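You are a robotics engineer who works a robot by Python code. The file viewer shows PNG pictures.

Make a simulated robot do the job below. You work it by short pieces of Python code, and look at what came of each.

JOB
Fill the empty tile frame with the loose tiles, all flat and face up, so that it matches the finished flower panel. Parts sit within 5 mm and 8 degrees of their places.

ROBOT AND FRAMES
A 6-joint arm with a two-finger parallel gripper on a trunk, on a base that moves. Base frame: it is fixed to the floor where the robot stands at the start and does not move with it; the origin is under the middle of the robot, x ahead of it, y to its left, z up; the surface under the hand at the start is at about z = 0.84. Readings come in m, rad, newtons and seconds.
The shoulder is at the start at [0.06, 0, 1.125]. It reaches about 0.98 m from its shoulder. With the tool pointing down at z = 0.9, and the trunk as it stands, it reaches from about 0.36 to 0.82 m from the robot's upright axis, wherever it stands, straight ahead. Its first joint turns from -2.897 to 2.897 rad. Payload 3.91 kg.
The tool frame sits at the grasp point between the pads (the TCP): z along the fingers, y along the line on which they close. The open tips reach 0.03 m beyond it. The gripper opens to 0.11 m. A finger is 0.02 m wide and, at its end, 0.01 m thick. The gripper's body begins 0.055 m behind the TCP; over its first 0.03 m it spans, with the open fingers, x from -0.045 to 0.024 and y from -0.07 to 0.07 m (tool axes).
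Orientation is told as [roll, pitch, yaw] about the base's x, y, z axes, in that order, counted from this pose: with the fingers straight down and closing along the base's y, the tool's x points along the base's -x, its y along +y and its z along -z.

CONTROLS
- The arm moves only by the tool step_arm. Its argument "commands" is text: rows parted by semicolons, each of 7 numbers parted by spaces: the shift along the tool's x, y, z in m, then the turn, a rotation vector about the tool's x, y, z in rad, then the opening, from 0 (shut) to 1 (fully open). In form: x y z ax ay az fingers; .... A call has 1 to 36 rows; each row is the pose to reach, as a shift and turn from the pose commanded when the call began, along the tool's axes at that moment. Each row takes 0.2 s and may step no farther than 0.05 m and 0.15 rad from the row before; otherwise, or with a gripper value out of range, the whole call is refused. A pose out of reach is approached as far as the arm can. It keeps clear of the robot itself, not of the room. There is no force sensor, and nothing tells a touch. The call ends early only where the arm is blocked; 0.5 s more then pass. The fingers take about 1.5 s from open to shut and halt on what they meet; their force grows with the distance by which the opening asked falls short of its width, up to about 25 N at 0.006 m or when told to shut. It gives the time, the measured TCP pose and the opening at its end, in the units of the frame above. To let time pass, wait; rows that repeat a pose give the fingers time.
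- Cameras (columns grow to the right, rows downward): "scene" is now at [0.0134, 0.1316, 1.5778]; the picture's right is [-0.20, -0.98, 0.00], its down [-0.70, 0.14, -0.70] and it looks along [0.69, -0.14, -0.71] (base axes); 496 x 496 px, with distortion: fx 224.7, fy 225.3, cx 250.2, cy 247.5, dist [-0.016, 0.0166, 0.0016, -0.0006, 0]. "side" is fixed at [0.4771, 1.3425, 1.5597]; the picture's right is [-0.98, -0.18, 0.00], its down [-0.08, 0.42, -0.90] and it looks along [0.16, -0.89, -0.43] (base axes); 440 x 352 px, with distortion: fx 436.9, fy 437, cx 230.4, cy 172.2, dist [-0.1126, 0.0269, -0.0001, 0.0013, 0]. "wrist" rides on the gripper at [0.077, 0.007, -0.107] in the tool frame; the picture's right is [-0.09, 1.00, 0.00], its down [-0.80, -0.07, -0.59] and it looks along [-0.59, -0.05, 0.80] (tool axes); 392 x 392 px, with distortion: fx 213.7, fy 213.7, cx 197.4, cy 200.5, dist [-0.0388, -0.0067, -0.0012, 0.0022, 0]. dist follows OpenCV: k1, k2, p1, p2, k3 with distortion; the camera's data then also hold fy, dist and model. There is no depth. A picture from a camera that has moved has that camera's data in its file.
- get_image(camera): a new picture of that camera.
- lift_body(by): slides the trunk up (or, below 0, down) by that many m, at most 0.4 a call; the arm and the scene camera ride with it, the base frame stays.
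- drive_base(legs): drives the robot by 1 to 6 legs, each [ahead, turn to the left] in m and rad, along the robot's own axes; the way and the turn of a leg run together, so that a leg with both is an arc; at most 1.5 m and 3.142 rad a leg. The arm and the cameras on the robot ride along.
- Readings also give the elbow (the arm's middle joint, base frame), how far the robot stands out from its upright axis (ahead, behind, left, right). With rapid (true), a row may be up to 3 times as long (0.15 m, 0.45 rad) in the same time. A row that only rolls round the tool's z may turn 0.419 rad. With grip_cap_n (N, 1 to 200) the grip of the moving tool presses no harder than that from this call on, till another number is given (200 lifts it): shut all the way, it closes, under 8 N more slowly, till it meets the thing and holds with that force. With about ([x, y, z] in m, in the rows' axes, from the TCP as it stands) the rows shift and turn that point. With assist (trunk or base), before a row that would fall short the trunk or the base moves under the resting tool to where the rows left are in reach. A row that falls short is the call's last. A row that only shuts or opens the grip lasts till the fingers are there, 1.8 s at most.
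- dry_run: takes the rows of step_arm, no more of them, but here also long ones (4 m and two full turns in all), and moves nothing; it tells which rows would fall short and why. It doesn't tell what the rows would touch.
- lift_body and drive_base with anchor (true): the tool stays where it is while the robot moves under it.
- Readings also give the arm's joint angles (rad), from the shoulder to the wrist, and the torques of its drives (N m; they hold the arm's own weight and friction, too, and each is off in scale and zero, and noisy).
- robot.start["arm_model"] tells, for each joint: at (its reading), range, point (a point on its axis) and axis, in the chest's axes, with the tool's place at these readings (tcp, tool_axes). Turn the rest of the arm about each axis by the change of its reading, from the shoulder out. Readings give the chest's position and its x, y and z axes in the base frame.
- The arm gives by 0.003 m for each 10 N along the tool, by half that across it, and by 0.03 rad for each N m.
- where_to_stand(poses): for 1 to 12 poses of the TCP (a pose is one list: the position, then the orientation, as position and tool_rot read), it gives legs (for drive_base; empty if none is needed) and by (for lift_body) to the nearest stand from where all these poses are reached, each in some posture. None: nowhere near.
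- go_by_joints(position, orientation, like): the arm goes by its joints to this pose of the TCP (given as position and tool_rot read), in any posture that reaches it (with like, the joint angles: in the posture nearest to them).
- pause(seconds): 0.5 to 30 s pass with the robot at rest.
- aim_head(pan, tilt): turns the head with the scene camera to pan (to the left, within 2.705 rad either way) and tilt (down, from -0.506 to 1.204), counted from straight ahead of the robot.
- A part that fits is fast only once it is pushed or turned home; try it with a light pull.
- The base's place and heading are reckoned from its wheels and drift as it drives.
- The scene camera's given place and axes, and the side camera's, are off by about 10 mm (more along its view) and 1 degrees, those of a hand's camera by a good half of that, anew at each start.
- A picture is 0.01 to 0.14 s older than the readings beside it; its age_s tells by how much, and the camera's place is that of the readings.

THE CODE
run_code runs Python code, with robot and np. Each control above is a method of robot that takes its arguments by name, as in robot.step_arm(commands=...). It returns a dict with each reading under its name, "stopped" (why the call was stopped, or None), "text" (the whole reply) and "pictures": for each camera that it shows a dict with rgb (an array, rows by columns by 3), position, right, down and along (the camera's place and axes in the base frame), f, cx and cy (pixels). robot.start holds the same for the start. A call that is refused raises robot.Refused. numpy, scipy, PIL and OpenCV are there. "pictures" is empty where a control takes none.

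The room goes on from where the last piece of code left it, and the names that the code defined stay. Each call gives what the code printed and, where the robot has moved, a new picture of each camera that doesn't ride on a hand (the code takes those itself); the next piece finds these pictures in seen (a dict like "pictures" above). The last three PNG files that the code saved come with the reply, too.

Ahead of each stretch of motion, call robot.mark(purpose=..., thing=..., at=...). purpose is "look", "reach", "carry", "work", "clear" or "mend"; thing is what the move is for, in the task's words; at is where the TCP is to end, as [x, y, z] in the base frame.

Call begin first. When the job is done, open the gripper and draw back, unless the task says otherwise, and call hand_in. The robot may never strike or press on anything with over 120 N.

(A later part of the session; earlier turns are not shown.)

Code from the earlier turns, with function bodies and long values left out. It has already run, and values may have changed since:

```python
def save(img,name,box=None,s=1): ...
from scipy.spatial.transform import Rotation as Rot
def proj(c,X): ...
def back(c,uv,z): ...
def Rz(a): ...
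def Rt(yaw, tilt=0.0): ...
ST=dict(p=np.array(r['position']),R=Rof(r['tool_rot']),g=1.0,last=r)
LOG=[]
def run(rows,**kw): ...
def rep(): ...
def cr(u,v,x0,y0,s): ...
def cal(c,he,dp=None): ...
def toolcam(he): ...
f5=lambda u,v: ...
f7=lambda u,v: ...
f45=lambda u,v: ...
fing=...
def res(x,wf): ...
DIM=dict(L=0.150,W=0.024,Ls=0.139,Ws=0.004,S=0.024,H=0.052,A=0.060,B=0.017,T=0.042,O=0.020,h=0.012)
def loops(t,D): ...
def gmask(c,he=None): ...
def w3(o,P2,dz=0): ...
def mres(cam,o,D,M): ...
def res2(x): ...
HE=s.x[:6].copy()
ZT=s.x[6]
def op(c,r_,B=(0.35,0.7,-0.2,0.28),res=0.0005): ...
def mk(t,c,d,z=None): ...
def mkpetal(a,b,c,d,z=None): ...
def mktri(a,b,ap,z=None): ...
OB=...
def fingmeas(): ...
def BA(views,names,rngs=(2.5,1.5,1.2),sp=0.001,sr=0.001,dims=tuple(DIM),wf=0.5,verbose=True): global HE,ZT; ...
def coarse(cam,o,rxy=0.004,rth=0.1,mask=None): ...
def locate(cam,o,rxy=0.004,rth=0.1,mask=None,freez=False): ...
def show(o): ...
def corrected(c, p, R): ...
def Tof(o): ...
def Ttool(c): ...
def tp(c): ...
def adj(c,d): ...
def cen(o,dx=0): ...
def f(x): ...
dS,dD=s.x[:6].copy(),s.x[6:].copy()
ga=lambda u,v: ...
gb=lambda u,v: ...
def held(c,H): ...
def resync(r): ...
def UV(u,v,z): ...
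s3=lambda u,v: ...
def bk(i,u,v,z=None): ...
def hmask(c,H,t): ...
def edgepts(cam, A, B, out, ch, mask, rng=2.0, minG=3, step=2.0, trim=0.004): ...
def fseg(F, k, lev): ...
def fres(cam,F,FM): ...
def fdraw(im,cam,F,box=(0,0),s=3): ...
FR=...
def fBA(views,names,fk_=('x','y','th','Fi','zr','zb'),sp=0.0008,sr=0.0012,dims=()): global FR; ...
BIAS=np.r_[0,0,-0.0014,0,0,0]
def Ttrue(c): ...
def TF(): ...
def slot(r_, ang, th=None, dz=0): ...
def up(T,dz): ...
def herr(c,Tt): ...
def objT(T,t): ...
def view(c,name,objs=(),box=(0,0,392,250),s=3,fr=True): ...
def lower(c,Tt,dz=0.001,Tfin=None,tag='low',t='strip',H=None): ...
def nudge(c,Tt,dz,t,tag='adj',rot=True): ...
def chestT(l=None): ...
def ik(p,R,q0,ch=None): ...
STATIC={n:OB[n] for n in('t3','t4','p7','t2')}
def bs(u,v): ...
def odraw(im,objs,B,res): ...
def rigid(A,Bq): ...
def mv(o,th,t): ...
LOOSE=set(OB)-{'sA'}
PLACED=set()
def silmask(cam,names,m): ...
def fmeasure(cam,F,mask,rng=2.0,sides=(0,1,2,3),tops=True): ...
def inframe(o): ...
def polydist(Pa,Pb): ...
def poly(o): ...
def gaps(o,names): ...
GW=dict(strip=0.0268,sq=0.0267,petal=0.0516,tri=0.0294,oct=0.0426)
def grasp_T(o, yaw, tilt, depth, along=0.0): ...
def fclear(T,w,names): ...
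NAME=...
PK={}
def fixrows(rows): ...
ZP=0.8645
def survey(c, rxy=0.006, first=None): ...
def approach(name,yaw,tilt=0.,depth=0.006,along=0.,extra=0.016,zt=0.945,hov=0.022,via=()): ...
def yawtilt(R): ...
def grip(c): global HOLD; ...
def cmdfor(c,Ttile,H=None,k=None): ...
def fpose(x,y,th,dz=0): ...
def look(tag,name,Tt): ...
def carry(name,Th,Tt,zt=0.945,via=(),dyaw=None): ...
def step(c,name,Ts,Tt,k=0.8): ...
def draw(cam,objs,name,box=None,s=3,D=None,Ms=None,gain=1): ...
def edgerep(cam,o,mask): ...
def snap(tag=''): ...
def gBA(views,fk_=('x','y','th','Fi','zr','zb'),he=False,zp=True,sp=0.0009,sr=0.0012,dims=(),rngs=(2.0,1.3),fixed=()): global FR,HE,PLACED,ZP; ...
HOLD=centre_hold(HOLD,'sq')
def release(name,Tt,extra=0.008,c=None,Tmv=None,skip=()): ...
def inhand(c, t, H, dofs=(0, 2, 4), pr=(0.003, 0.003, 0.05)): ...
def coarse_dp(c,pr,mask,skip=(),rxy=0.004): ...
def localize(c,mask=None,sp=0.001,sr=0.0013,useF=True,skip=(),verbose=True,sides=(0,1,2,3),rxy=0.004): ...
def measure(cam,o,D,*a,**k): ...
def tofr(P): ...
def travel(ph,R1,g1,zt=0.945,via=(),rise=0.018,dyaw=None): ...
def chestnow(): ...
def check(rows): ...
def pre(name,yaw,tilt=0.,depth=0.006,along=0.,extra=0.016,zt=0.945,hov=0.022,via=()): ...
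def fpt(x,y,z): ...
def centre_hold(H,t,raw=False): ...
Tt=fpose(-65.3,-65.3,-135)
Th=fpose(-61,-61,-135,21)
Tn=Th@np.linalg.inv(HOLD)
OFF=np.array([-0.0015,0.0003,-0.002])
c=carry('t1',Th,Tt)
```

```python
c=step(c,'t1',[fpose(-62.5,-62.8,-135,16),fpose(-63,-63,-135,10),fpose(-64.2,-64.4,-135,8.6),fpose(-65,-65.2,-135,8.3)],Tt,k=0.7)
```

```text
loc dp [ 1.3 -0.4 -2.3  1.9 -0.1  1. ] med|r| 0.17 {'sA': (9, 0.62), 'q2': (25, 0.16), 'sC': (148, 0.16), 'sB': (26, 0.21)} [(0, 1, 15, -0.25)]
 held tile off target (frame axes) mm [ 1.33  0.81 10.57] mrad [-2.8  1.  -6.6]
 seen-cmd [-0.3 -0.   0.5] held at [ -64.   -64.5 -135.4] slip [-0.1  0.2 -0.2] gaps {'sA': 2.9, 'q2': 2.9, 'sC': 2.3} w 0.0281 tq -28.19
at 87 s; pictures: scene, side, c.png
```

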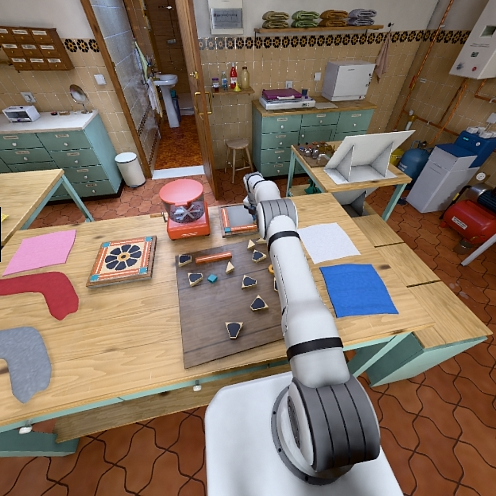

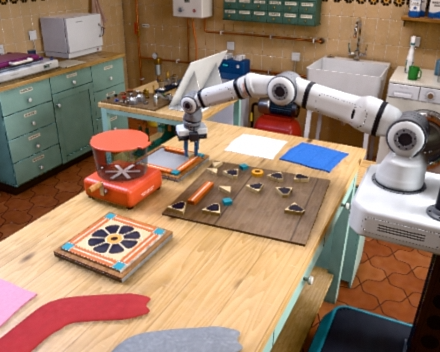

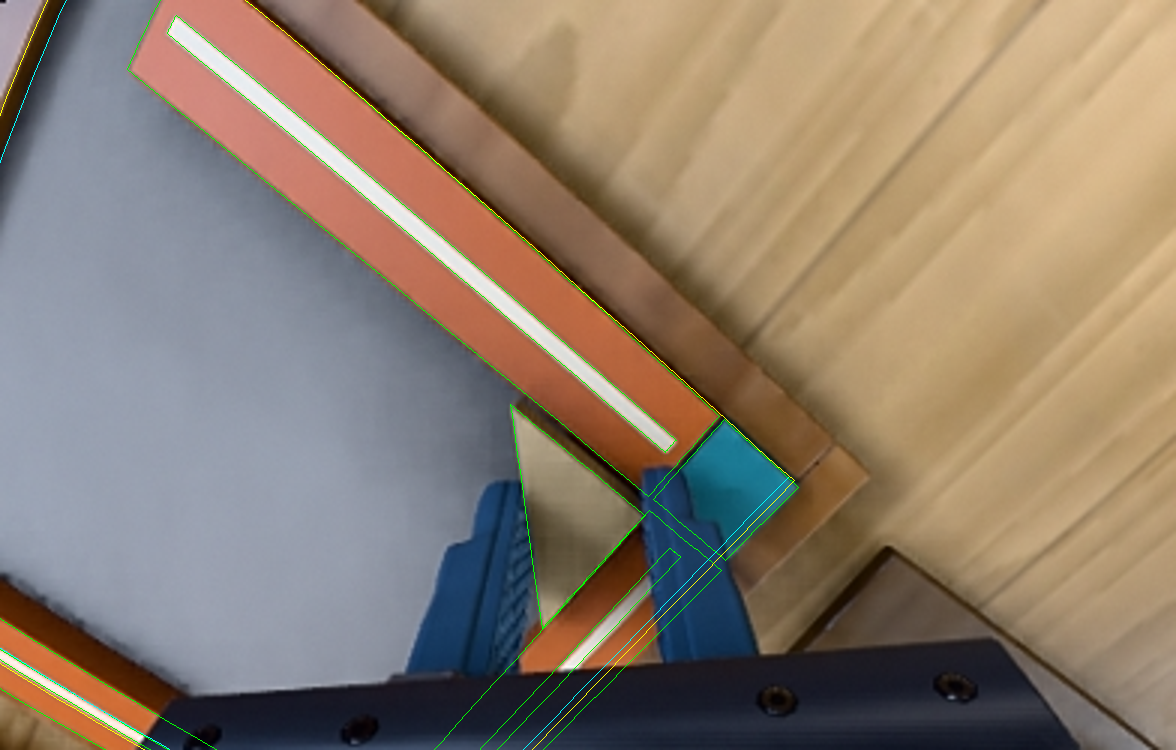

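```python
TIPX=0.0036
p=ST['p']+[0,0,0.0027]+Rz(FR['th'])@[-0.0003,0,0]; R=ST['R']
def release2(name,Tt,p,R,extra=0.008,skip=()):
    t=OB[name]['t']; g=(GW[t]+extra)/0.11
    robot.mark(purpose='clear',thing=NAME[t],at=(ST['p']+[0,0,0.03]).round(4).tolist())
    run(([(p,R,0.),(p,R,0.)] if p is not None else [])+[(ST['p'] if p is None else p,R,g)]); c=snap('rel_'+name)
    o=objT(Tt,t); o['z']=ZP; STATIC[name]=o; PLACED.add(name); localize(c,skip=(name,)+tuple(skip))
    o=locate(cal(c,HE,c['dp']),o,0.003,0.06); OB[name]=o; STATIC[name]=o; c['vis']=list(STATIC)
    print(' released',name,show(o),'in frame',np.round(inframe(o),1),'target',np.round(inframe(objT(Tt,t)),1),'gaps',gaps(o,PLACED),'free z',round(locate(cal(c,HE,c['dp']),o,0,freez=True)['z'],4),'tq',ST['last']['joint torques'][1])
    view(c,'c.png',[STATIC[n] for n in PLACED],(70,60,310,240),5,fr=False)
    return c
c=release2('t1',Tt,p,R)
pre('t2',OB['t2']['th']-np.pi/2,0.2,0.0042)
```

```text
loc dp [ 0.4 -0.7 -2.1  0.4  0.5 -1.7] med|r| 0.2 {'sA': (25, 0.34), 'q2': (22, 0.22), 'sC': (156, 0.17), 'sB': (25, 0.25)} [(0, 1, 15, -0.11), (0, 0, 5, -1.19)]
 released t1 tri (0.9075,-0.1804,0.8641) -149.8deg n=108 rms=0.32 in frame [ -65.5  -66.  -134.5] target [ -65.3  -65.3 -135. ] gaps {'sA': 1.1, 'q2': 0.8, 'sC': 0.7} free z 0.8621 tq -30.16
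 finger room [(37.5, 'sD'), (25.8, 'p5')]
 rows 11 every row is in reach | q end [-0.15  0.87  0.    1.61  0.13  0.84 -2.73] max step [0.03 0.17 0.   0.29 0.06 0.11 0.1 ] min|q5| 0.84 max q3 1.62
at 88 s; pictures: scene, side, c.png
```

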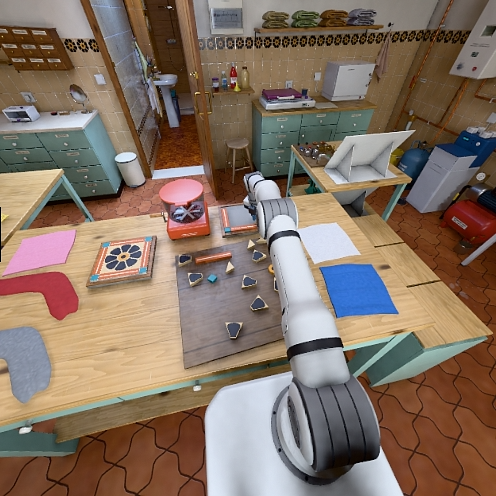

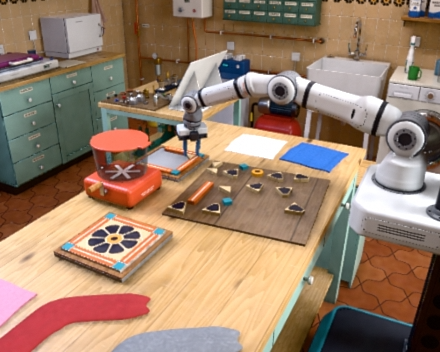

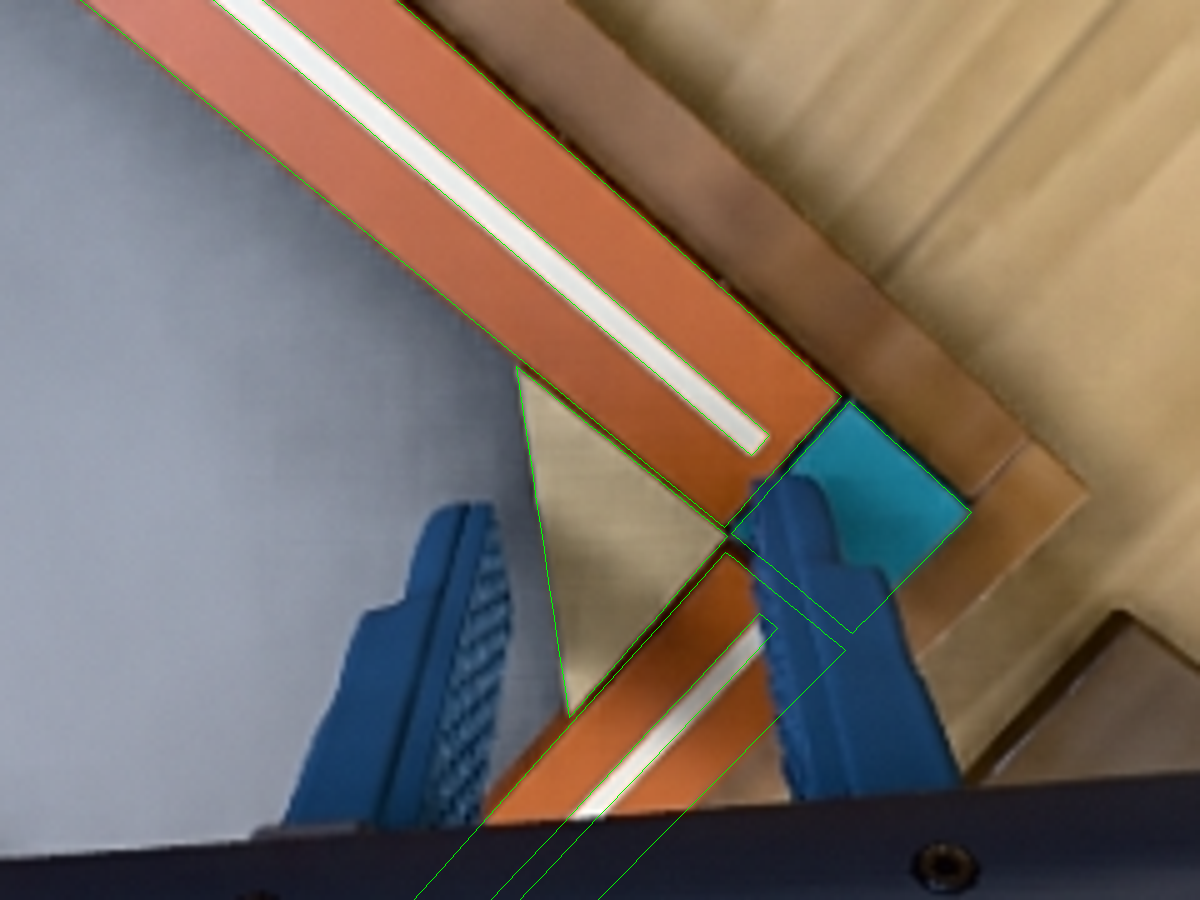

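```python
TIP=0.0336
def grasp_T(o,yaw,tilt,depth,along=0.):
    R=Rt(yaw,tilt); fw=np.array([np.cos(yaw),np.sin(yaw),0])
    if abs(tilt)<1e-3: tip=np.array([o['x'],o['y'],o['z']-depth])+fw*along
    else:
        X,Z=np.meshgrid(np.linspace(-.01,.01,41),np.linspace(-0.015,0,61)); Pw=np.stack([X,0*X,Z],-1).reshape(-1,3)@R.T
        zl=Pw[:,2].min(); k=Pw[:,2]<zl+depth
        tip=np.array([o['x'],o['y'],o['z']-depth-zl])+fw*(along-(Pw[k]@fw).mean())
    T=np.eye(4); T[:3,:3]=R; T[:3,3]=tip-R[:,2]*TIP; return T
def grip(c):
    global HOLD,DEPTH
    name=PK['name']; o=OB[name]; T=grasp_T(o,o['th']+PK['dyaw'],PK['tilt'],PK['depth'],PK['along'])
    p1,R1=cmdfor(c,T,np.eye(4)); g=PK['g']; g2=(GW[o['t']]+0.011)/0.11
    run(fixrows([(p1+[0,0,0.014],R1,g),(p1+[0,0,0.004],R1,g2),(p1,R1,g2),(p1,R1,0.)])); c=snap('grip_'+name); print(tp(c))
    oo=survey(c,0.003,first=name); o2=oo[name]; oz=locate(cal(c,HE,c['dp']),o2,0,freez=True)
    HOLD=np.linalg.inv(Ttrue(c))@Tof(o2); LOOSE.discard(name); OB[name]=o2
    DEPTH=(o2['z']-min((Ttrue(c)@[x,0,TIP,1])[2] for x in(-.01,.01)))*1000
    print(' gripped',show(o2),'free z',round(oz['z'],4),'in hand mm',(HOLD[:3,3]*1000).round(1),'yaw off',round((np.degrees(o2['th']+PK['dyaw']-yawtilt(Ttrue(c)[:3,:3])[0])+180)%360-180,1),'depth',round(DEPTH,1))
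    view(c,'b.png',[o2],(110,90,290,240),6,fr=False)
    return c
c=approach('t2',OB['t2']['th']-np.pi/2,tilt=0.2,depth=0.0092)
print(edgerep(cal(c,HE,c['dp']),OB['t2'],gmask(c)))
```

```text
finger room [(35.4, 'sD'), (27.1, 'p5')]
tool [0.7202 0.0435 0.902 ] rpy [ 0.0034 -0.1996  2.5231] vs cmd mm [ 0.2 -0.6 -4.2] mrad [-3.   1.6 -3.8] w 0.0452
 survey dp [0.2 0.7 0.3 0.6 0.5 0.4] dz 0.65 {'sD': (236, 0.33), 't2': (96, 0.1)}
 found tri (0.7147,0.0484,0.8584) -125.3deg n=96 rms=0.10 moved [-1.2  1.4 -0.1]
{(0, 0): (19, -0.01), (0, 1): (23, -0.05), (0, 2): (16, -0.03)}
at 90 s; pictures: scene, side, a.png
```

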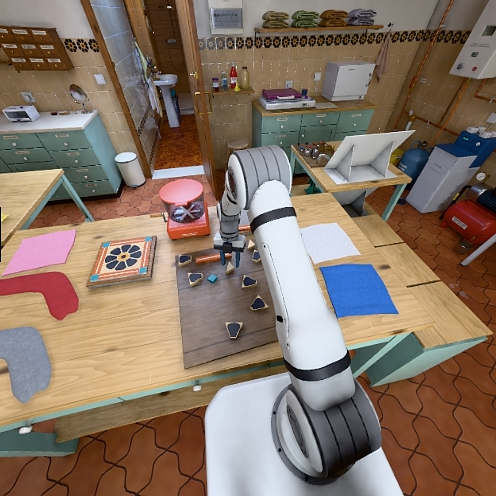

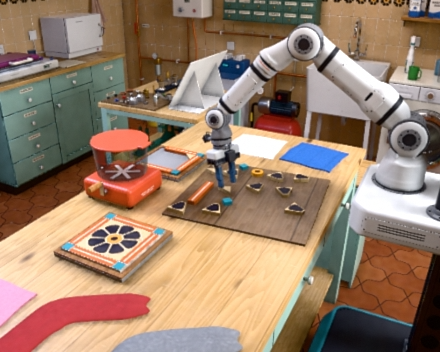

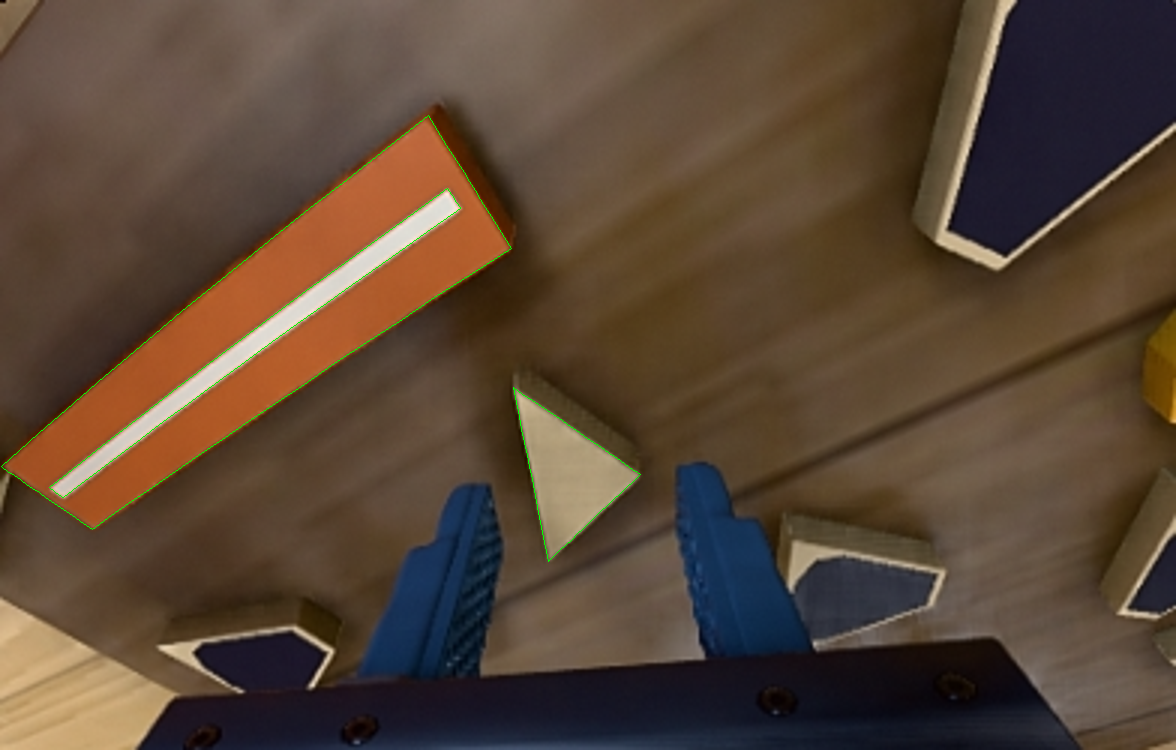

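```python
c=grip(c)
Tt=fpose(-65.2,65.3,135); Th=fpose(-61,61,135,21); Tn=Th@np.linalg.inv(HOLD)
check(travel(Tn[:3,3]-OFF,Tn[:3,:3],0.))
assert abs(HOLD[1,3])<0.002 and abs(ST['w']-0.028)<0.002 and DEPTH>6
c=carry('t2',Th,Tt); inhand(c,'tri',HOLD,(1,2,3));
```

```text
tool [0.7205 0.0447 0.8857] rpy [ 1.7000e-03 -2.0000e-01  2.5235e+00] vs cmd mm [ 1.3 -0.6 -1.4] mrad [-2.5  2.  -2.8] w 0.0285
 survey dp [-0.3  0.2 -1.2 -0.2  0.8  0.4] dz 0.07 {'sD': (235, 0.34), 't2': (67, 0.09)}
 gripped tri (0.7162,0.0484,0.8584) -125.6deg n=67 rms=0.09 free z 0.8587 in hand mm [ 0.  -0.5 26.6] yaw off -0.2 depth 8.8
 rows 21 every row is in reach | q end [-0.03  1.3   0.    0.6   0.15  1.1  -0.81] max step [0.01 0.15 0.   0.25 0.01 0.1  0.13] min|q5| 0.88 max q3 1.61
 loc dp [-0.4 -0.3 -0.8  0.8  0.8  1.3] med|r| 0.16 {'sA': (156, 0.2), 'q1': (43, 0.17), 'sB': (20, 0.25), 't1': (70, 0.23)} [(0, 1, 34, -0.1), (0, 0, 30, 0.07)]
 held tile off target (frame axes) mm [ 3.19 -3.23 21.9 ] mrad [ 2.9  2.5 -0.5]
 seen-cmd [-2.2  1.5 -1.1] held at [-62.   62.1 135. ] slip [0. 0. 0.] gaps {'sA': 4.4, 'sB': 4.9, 'q1': 5.7} w 0.0001 tq -30.68
at 97 s; pictures: scene, side, b.png, c.png
```

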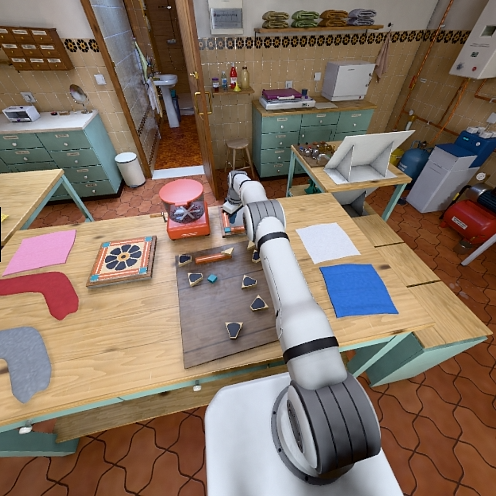

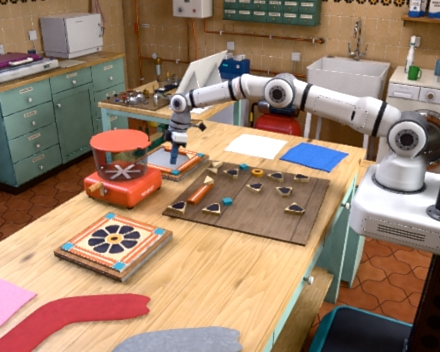

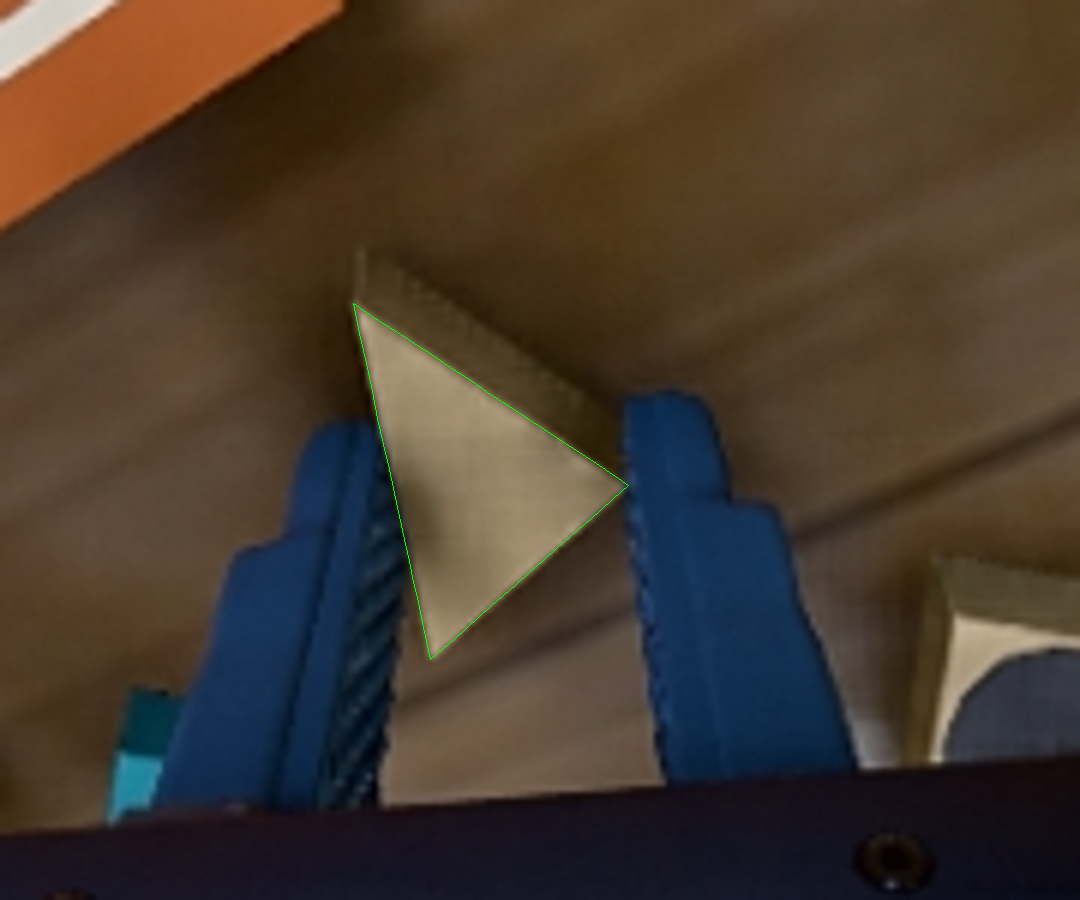

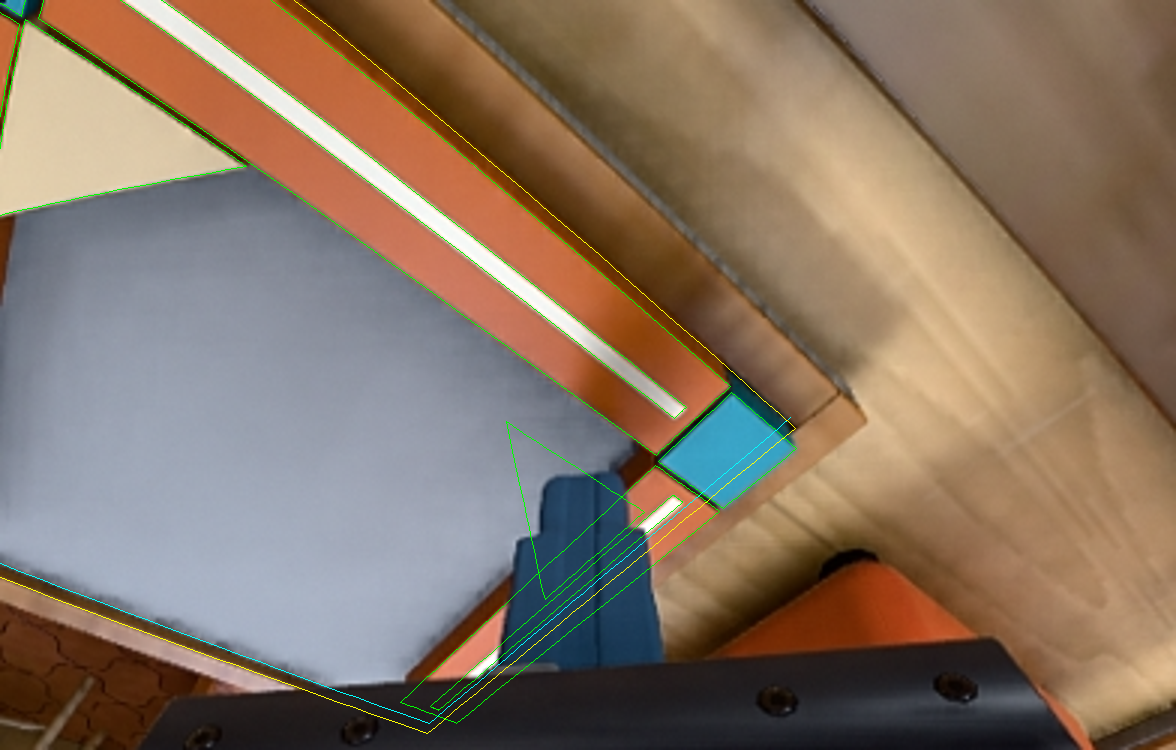

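```python
save(seen['scene']['rgb'],'a.png',(165,205,285,305),9); save(seen['side']['rgb'],'b.png',(150,135,290,235),8)
```

```text
at 97 s; pictures: a.png, b.png
```

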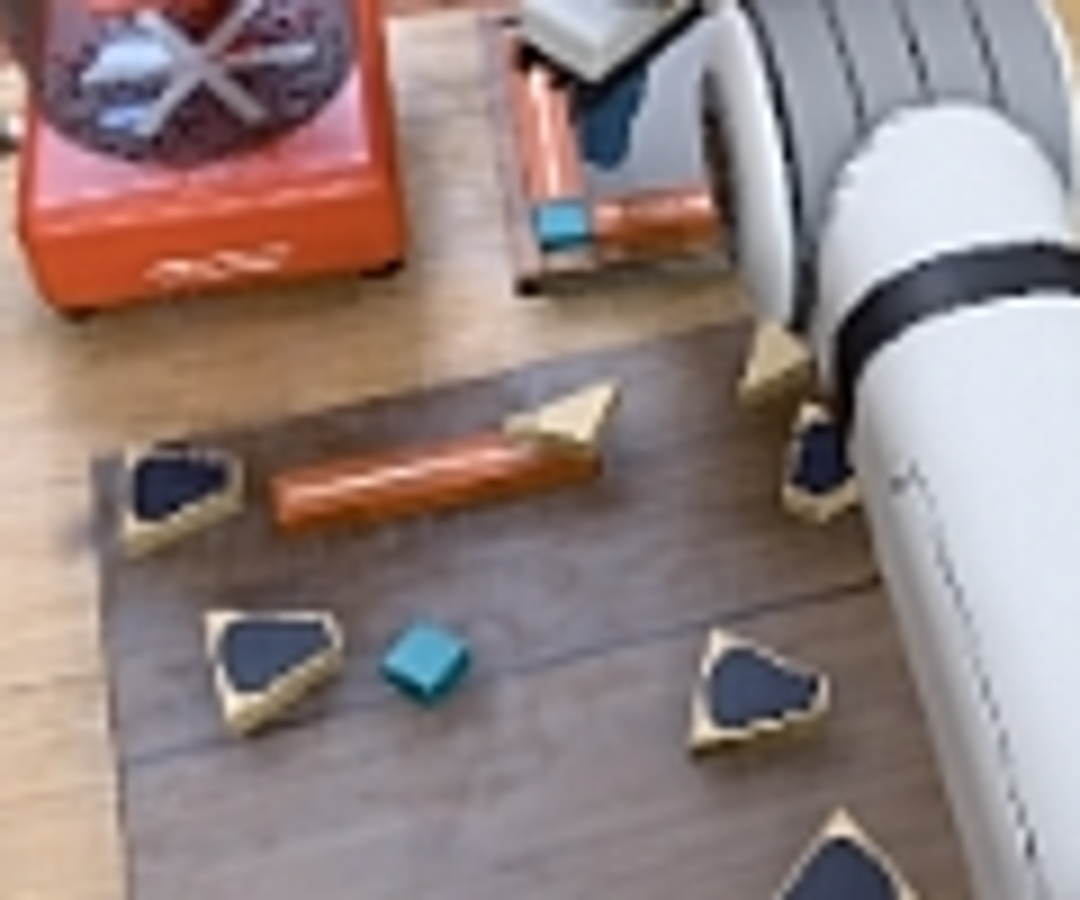

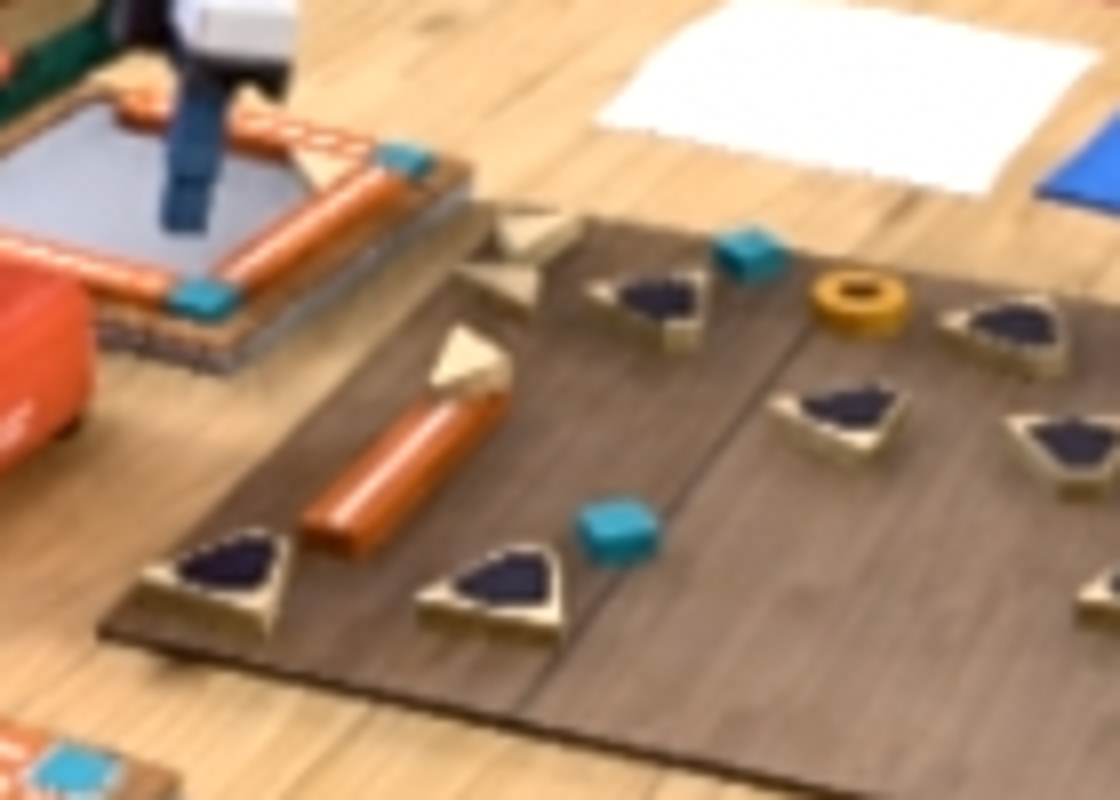

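```python
Sx=adj(seen['scene'],dS); h9=lambda u,v:cr(u,v,165,205,9)
print('q3',back(Sx,[h9(427,652)],ZT)[0,:2].round(4),show(OB['q3']))
off=np.array([OB['q3']['x'],OB['q3']['y']])-back(Sx,[h9(427,652)],ZT)[0,:2]
Pt=back(Sx,[h9(505,424),h9(617,379),h9(583,438)],ZT+0.014)[:,:2]+off; print(Pt,[np.linalg.norm(Pt[i]-Pt[j]).round(4) for i,j in((0,1),(0,2),(1,2))])
o=mktri(Pt[0],Pt[1],Pt[2],ZT+0.014); print(show(o),show(OB['sD']))
OB['t2']=o; LOOSE.add('t2')
o_sD=OB['sD']
T=grasp_T(o,o['th']-np.pi/2,0.2,0.0105); g=0.055/0.11
robot.mark(purpose='mend',thing='cream triangle tile that slipped',at=T[:3,3].round(4).tolist())
rows=travel(T[:3,3]+[0,0,0.026],T[:3,:3],g,0.945); check(rows); run(rows)
c=snap('hov_t2b'); print(tp(c)); c['dp']=BIAS.copy()
save(c['rgb'],'a.png',(0,0,392,250),3)
o2=locate(cal(c,HE,BIAS),o,0.012,0.35); print(show(o2),show(locate(cal(c,HE,BIAS),o2,0,freez=True)),edgerep(cal(c,HE,BIAS),o2,gmask(c)))
view(c,'b.png',[o2,o_sD],(110,60,290,240),5,fr=False)
```

```text
q3 [0.7008 0.1383] sq (0.7007,0.1333,0.8584) 31.0deg n=101 rms=0.23
[[0.79701395 0.05894427]
 [0.80013356 0.00087239]
 [0.77266031 0.02969213]] [np.float64(0.0582), np.float64(0.0381), np.float64(0.0398)]
tri (0.7856,0.0298,0.8724) -179.5deg n=None rms=0.00 strip (0.7989,0.0916,0.8584) 78.5deg n=235 rms=0.34
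 rows 13 every row is in reach | q end [-0.09  0.88  0.    1.45  0.26  0.86 -1.92] max step [0.02 0.19 0.   0.35 0.02 0.16 0.14] min|q5| 0.86 max q3 1.45
tool [0.7847 0.0254 0.922 ] rpy [-0.     -0.2008  1.5768] vs cmd mm [-0.9  0.7 -0.9] mrad [ 0.8 -0.  -2.3] w 0.0554
tri (0.7839,0.0273,0.8724) -177.2deg n=93 rms=0.21 tri (0.7839,0.0274,0.8723) -177.2deg n=93 rms=0.21 {(0, 0): (20, 0.01), (0, 1): (23, -0.01), (0, 2): (15, 0.05)}
at 100 s; pictures: scene, side, a.png, b.png
```

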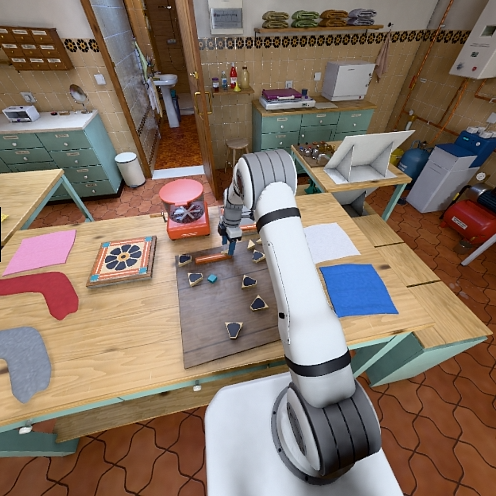

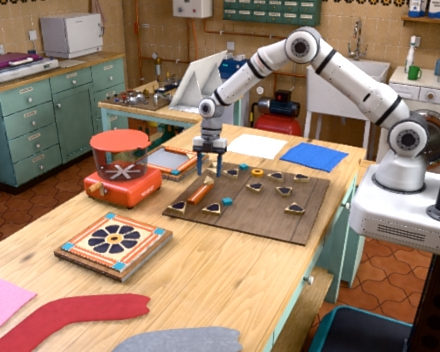

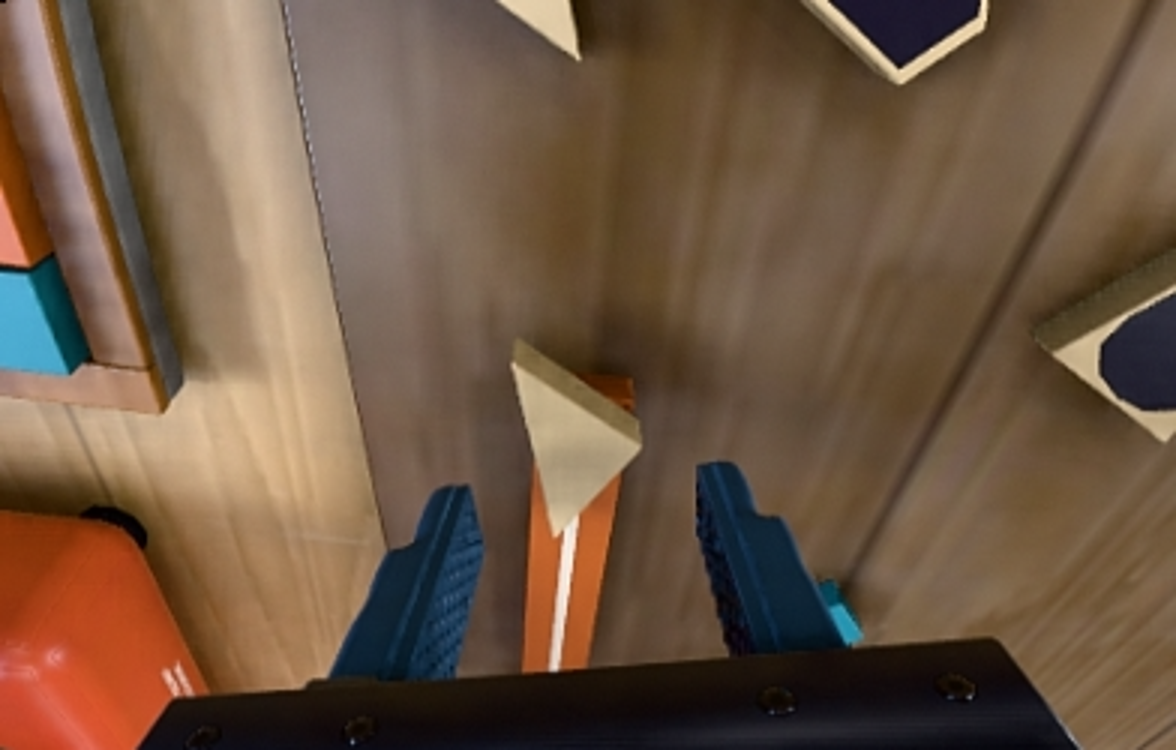

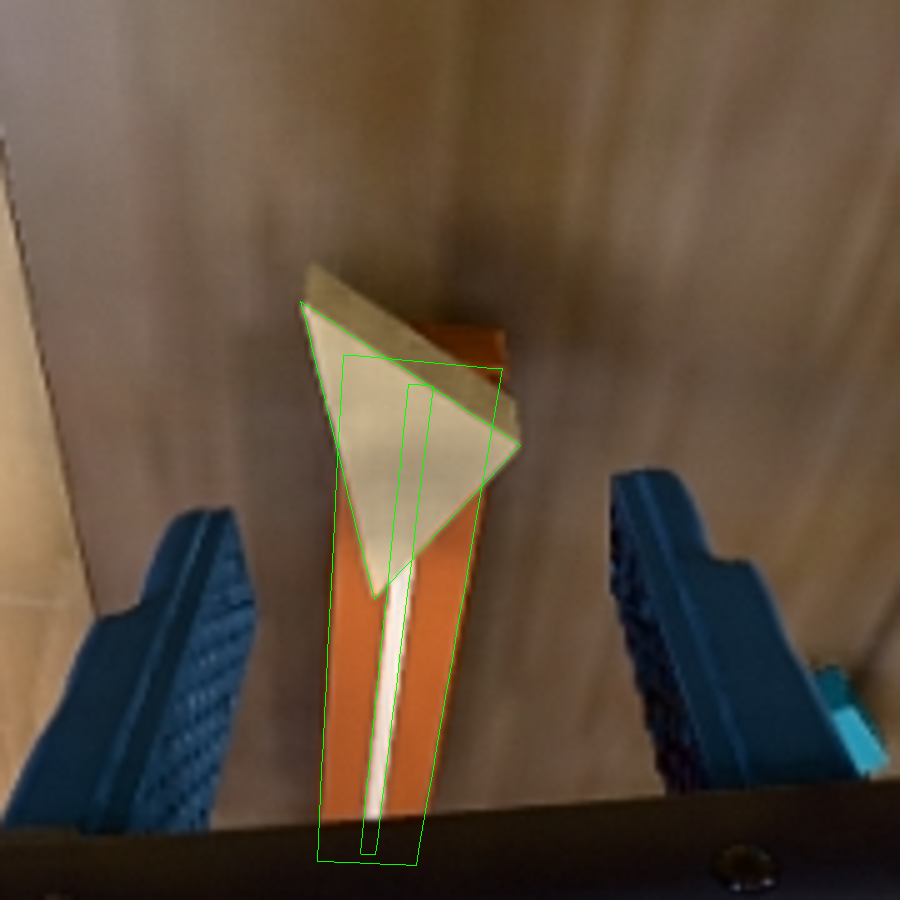

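```python
OB['t2']=o2; PK.update(name='t2',dyaw=-np.pi/2,tilt=0.2,depth=0.0110,along=-0.001,g=0.05/0.11)
LOOSE.discard('sD'); c=grip(c); LOOSE.add('sD')
assert abs(HOLD[1,3])<0.002 and abs(ST['w']-0.028)<0.002
```

```text
tool [0.7853 0.0201 0.8983] rpy [-0.0022 -0.2009  1.6238] vs cmd mm [-0.1 -0.6 -0.2] mrad [ 1.4 -2.1  2.3] w 0.0283
 survey dp [-0.3  0.7 -1.9  1.   1.1  0.3] dz -0.26 {'t2': (61, 0.22)}
 gripped tri (0.7853,0.0281,0.8724) -177.0deg n=61 rms=0.22 free z 0.8732 in hand mm [-2.2 -0.6 24.9] yaw off 0.0 depth 11.0
at 101 s; pictures: scene, side, b.png
```

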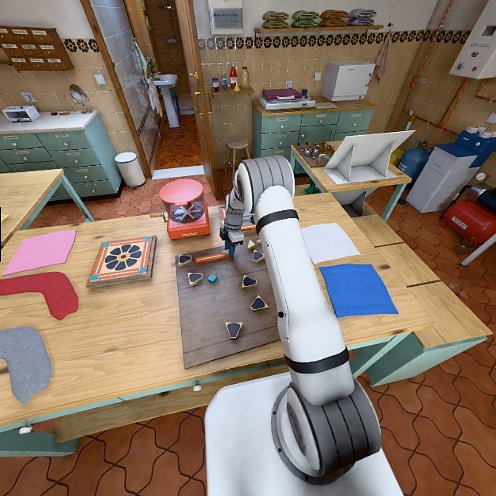

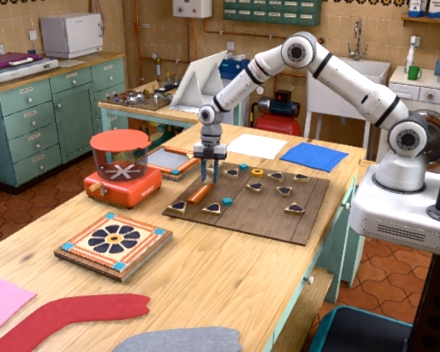

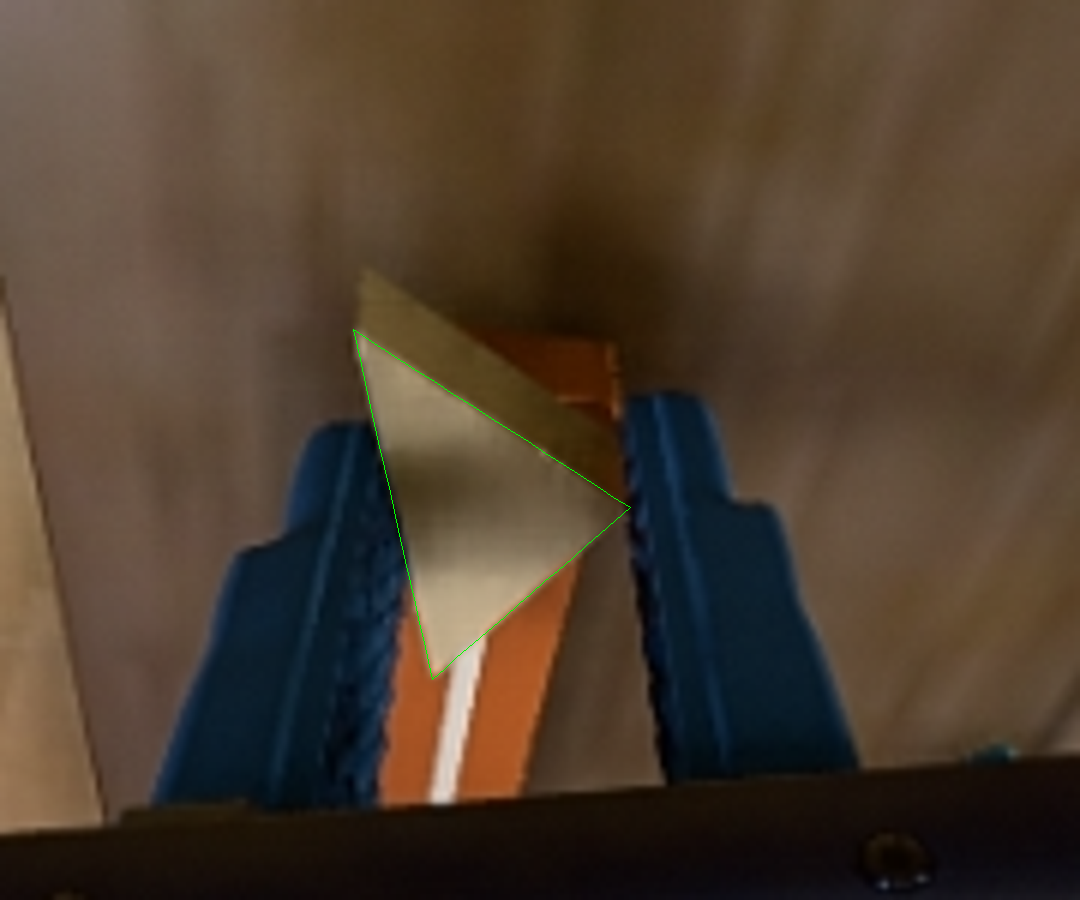

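```python
Tt=fpose(-65.2,65.3,135); Th=fpose(-62,62,135,21)
c=carry('t2',Th,Tt,zt=0.925); inhand(c,'tri',HOLD,(1,2,3)); inhand(c,'tri',HOLD,(1,2,4));
```

```text
loc dp [ 0.5  1.2 -0.5 -0.2 -0.5 -0. ] med|r| 0.19 {'sA': (157, 0.23), 'q1': (32, 0.19), 'sB': (7, 0.24), 't1': (66, 0.26)} [(0, 1, 33, -0.08), (0, 0, 30, 0.06)]
 held tile off target (frame axes) mm [ 4.82 -1.79 21.74] mrad [ 0.1 -1.1  1.2]
 seen-cmd [ 0.4  1.3 -1.3] held at [-60.4  63.5 135.1] slip [-0.1 -0.9 -0.9] gaps {'sA': 6.0, 'sB': 3.4, 'q1': 5.9} w 0.0283 tq -31.19
 in hand: med|r| before 0.19 after 0.2 change {1: np.float64(-1.3), 2: np.float64(-2.3), 3: np.float64(39.5)} n 42
 in hand: med|r| before 0.19 after 0.38 change {1: np.float64(-1.3), 2: np.float64(-2.6), 4: np.float64(-35.0)} n 44
at 104 s; pictures: scene, side, c.png
```

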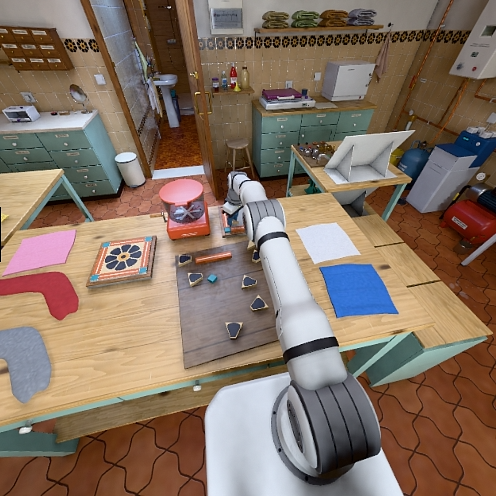

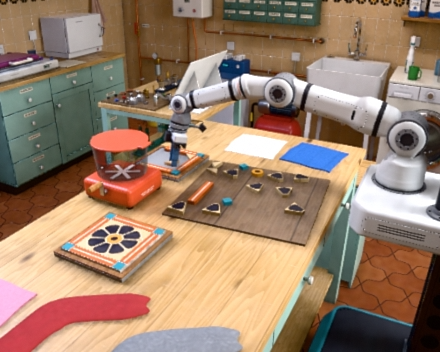

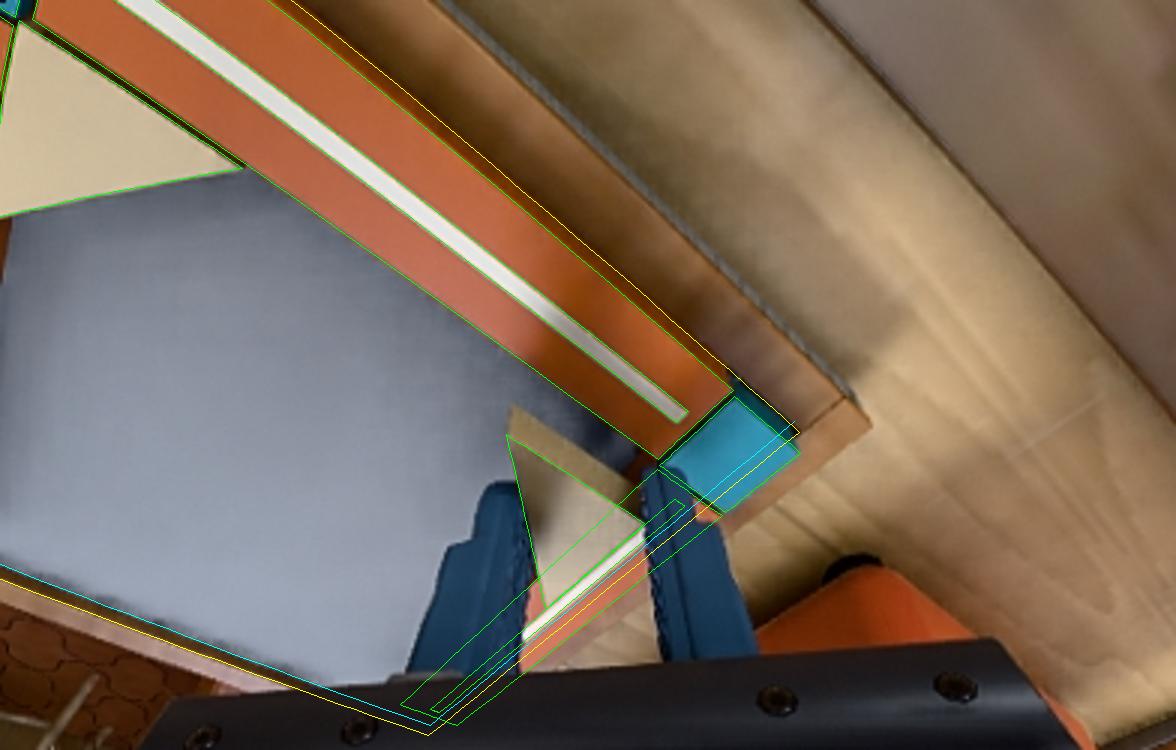

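```python
c=step(c,'t2',[fpose(-62.5,63,135,17),fpose(-63,63.3,135,13),fpose(-64.2,64.3,135,12),fpose(-64.7,64.8,135,11.8)],Tt,k=0.7)
o=objT(Ttrue(c)@HOLD,'tri'); view(c,'a.png',[o],(140,110,280,230),8,fr=False)
```

```text
loc dp [-0.3  0.6 -1.7  0.6  0.1  0.4] med|r| 0.2 {'sA': (155, 0.26), 'q1': (24, 0.21), 'sB': (18, 0.19), 't1': (58, 0.26)} [(0, 1, 26, -0.1), (0, 0, 23, 0.08)]
 held tile off target (frame axes) mm [ 1.43 -1.34 12.16] mrad [-0.8 -1.6  1.5]
 seen-cmd [ 0.5 -0.  -1.1] held at [-63.8  64.  135.1] slip [-0.1 -0.  -1.1] gaps {'sA': 2.6, 'sB': 3.0, 'q1': 3.2} w 0.0283 tq -31.11
at 105 s; pictures: scene, side, c.png, a.png
```

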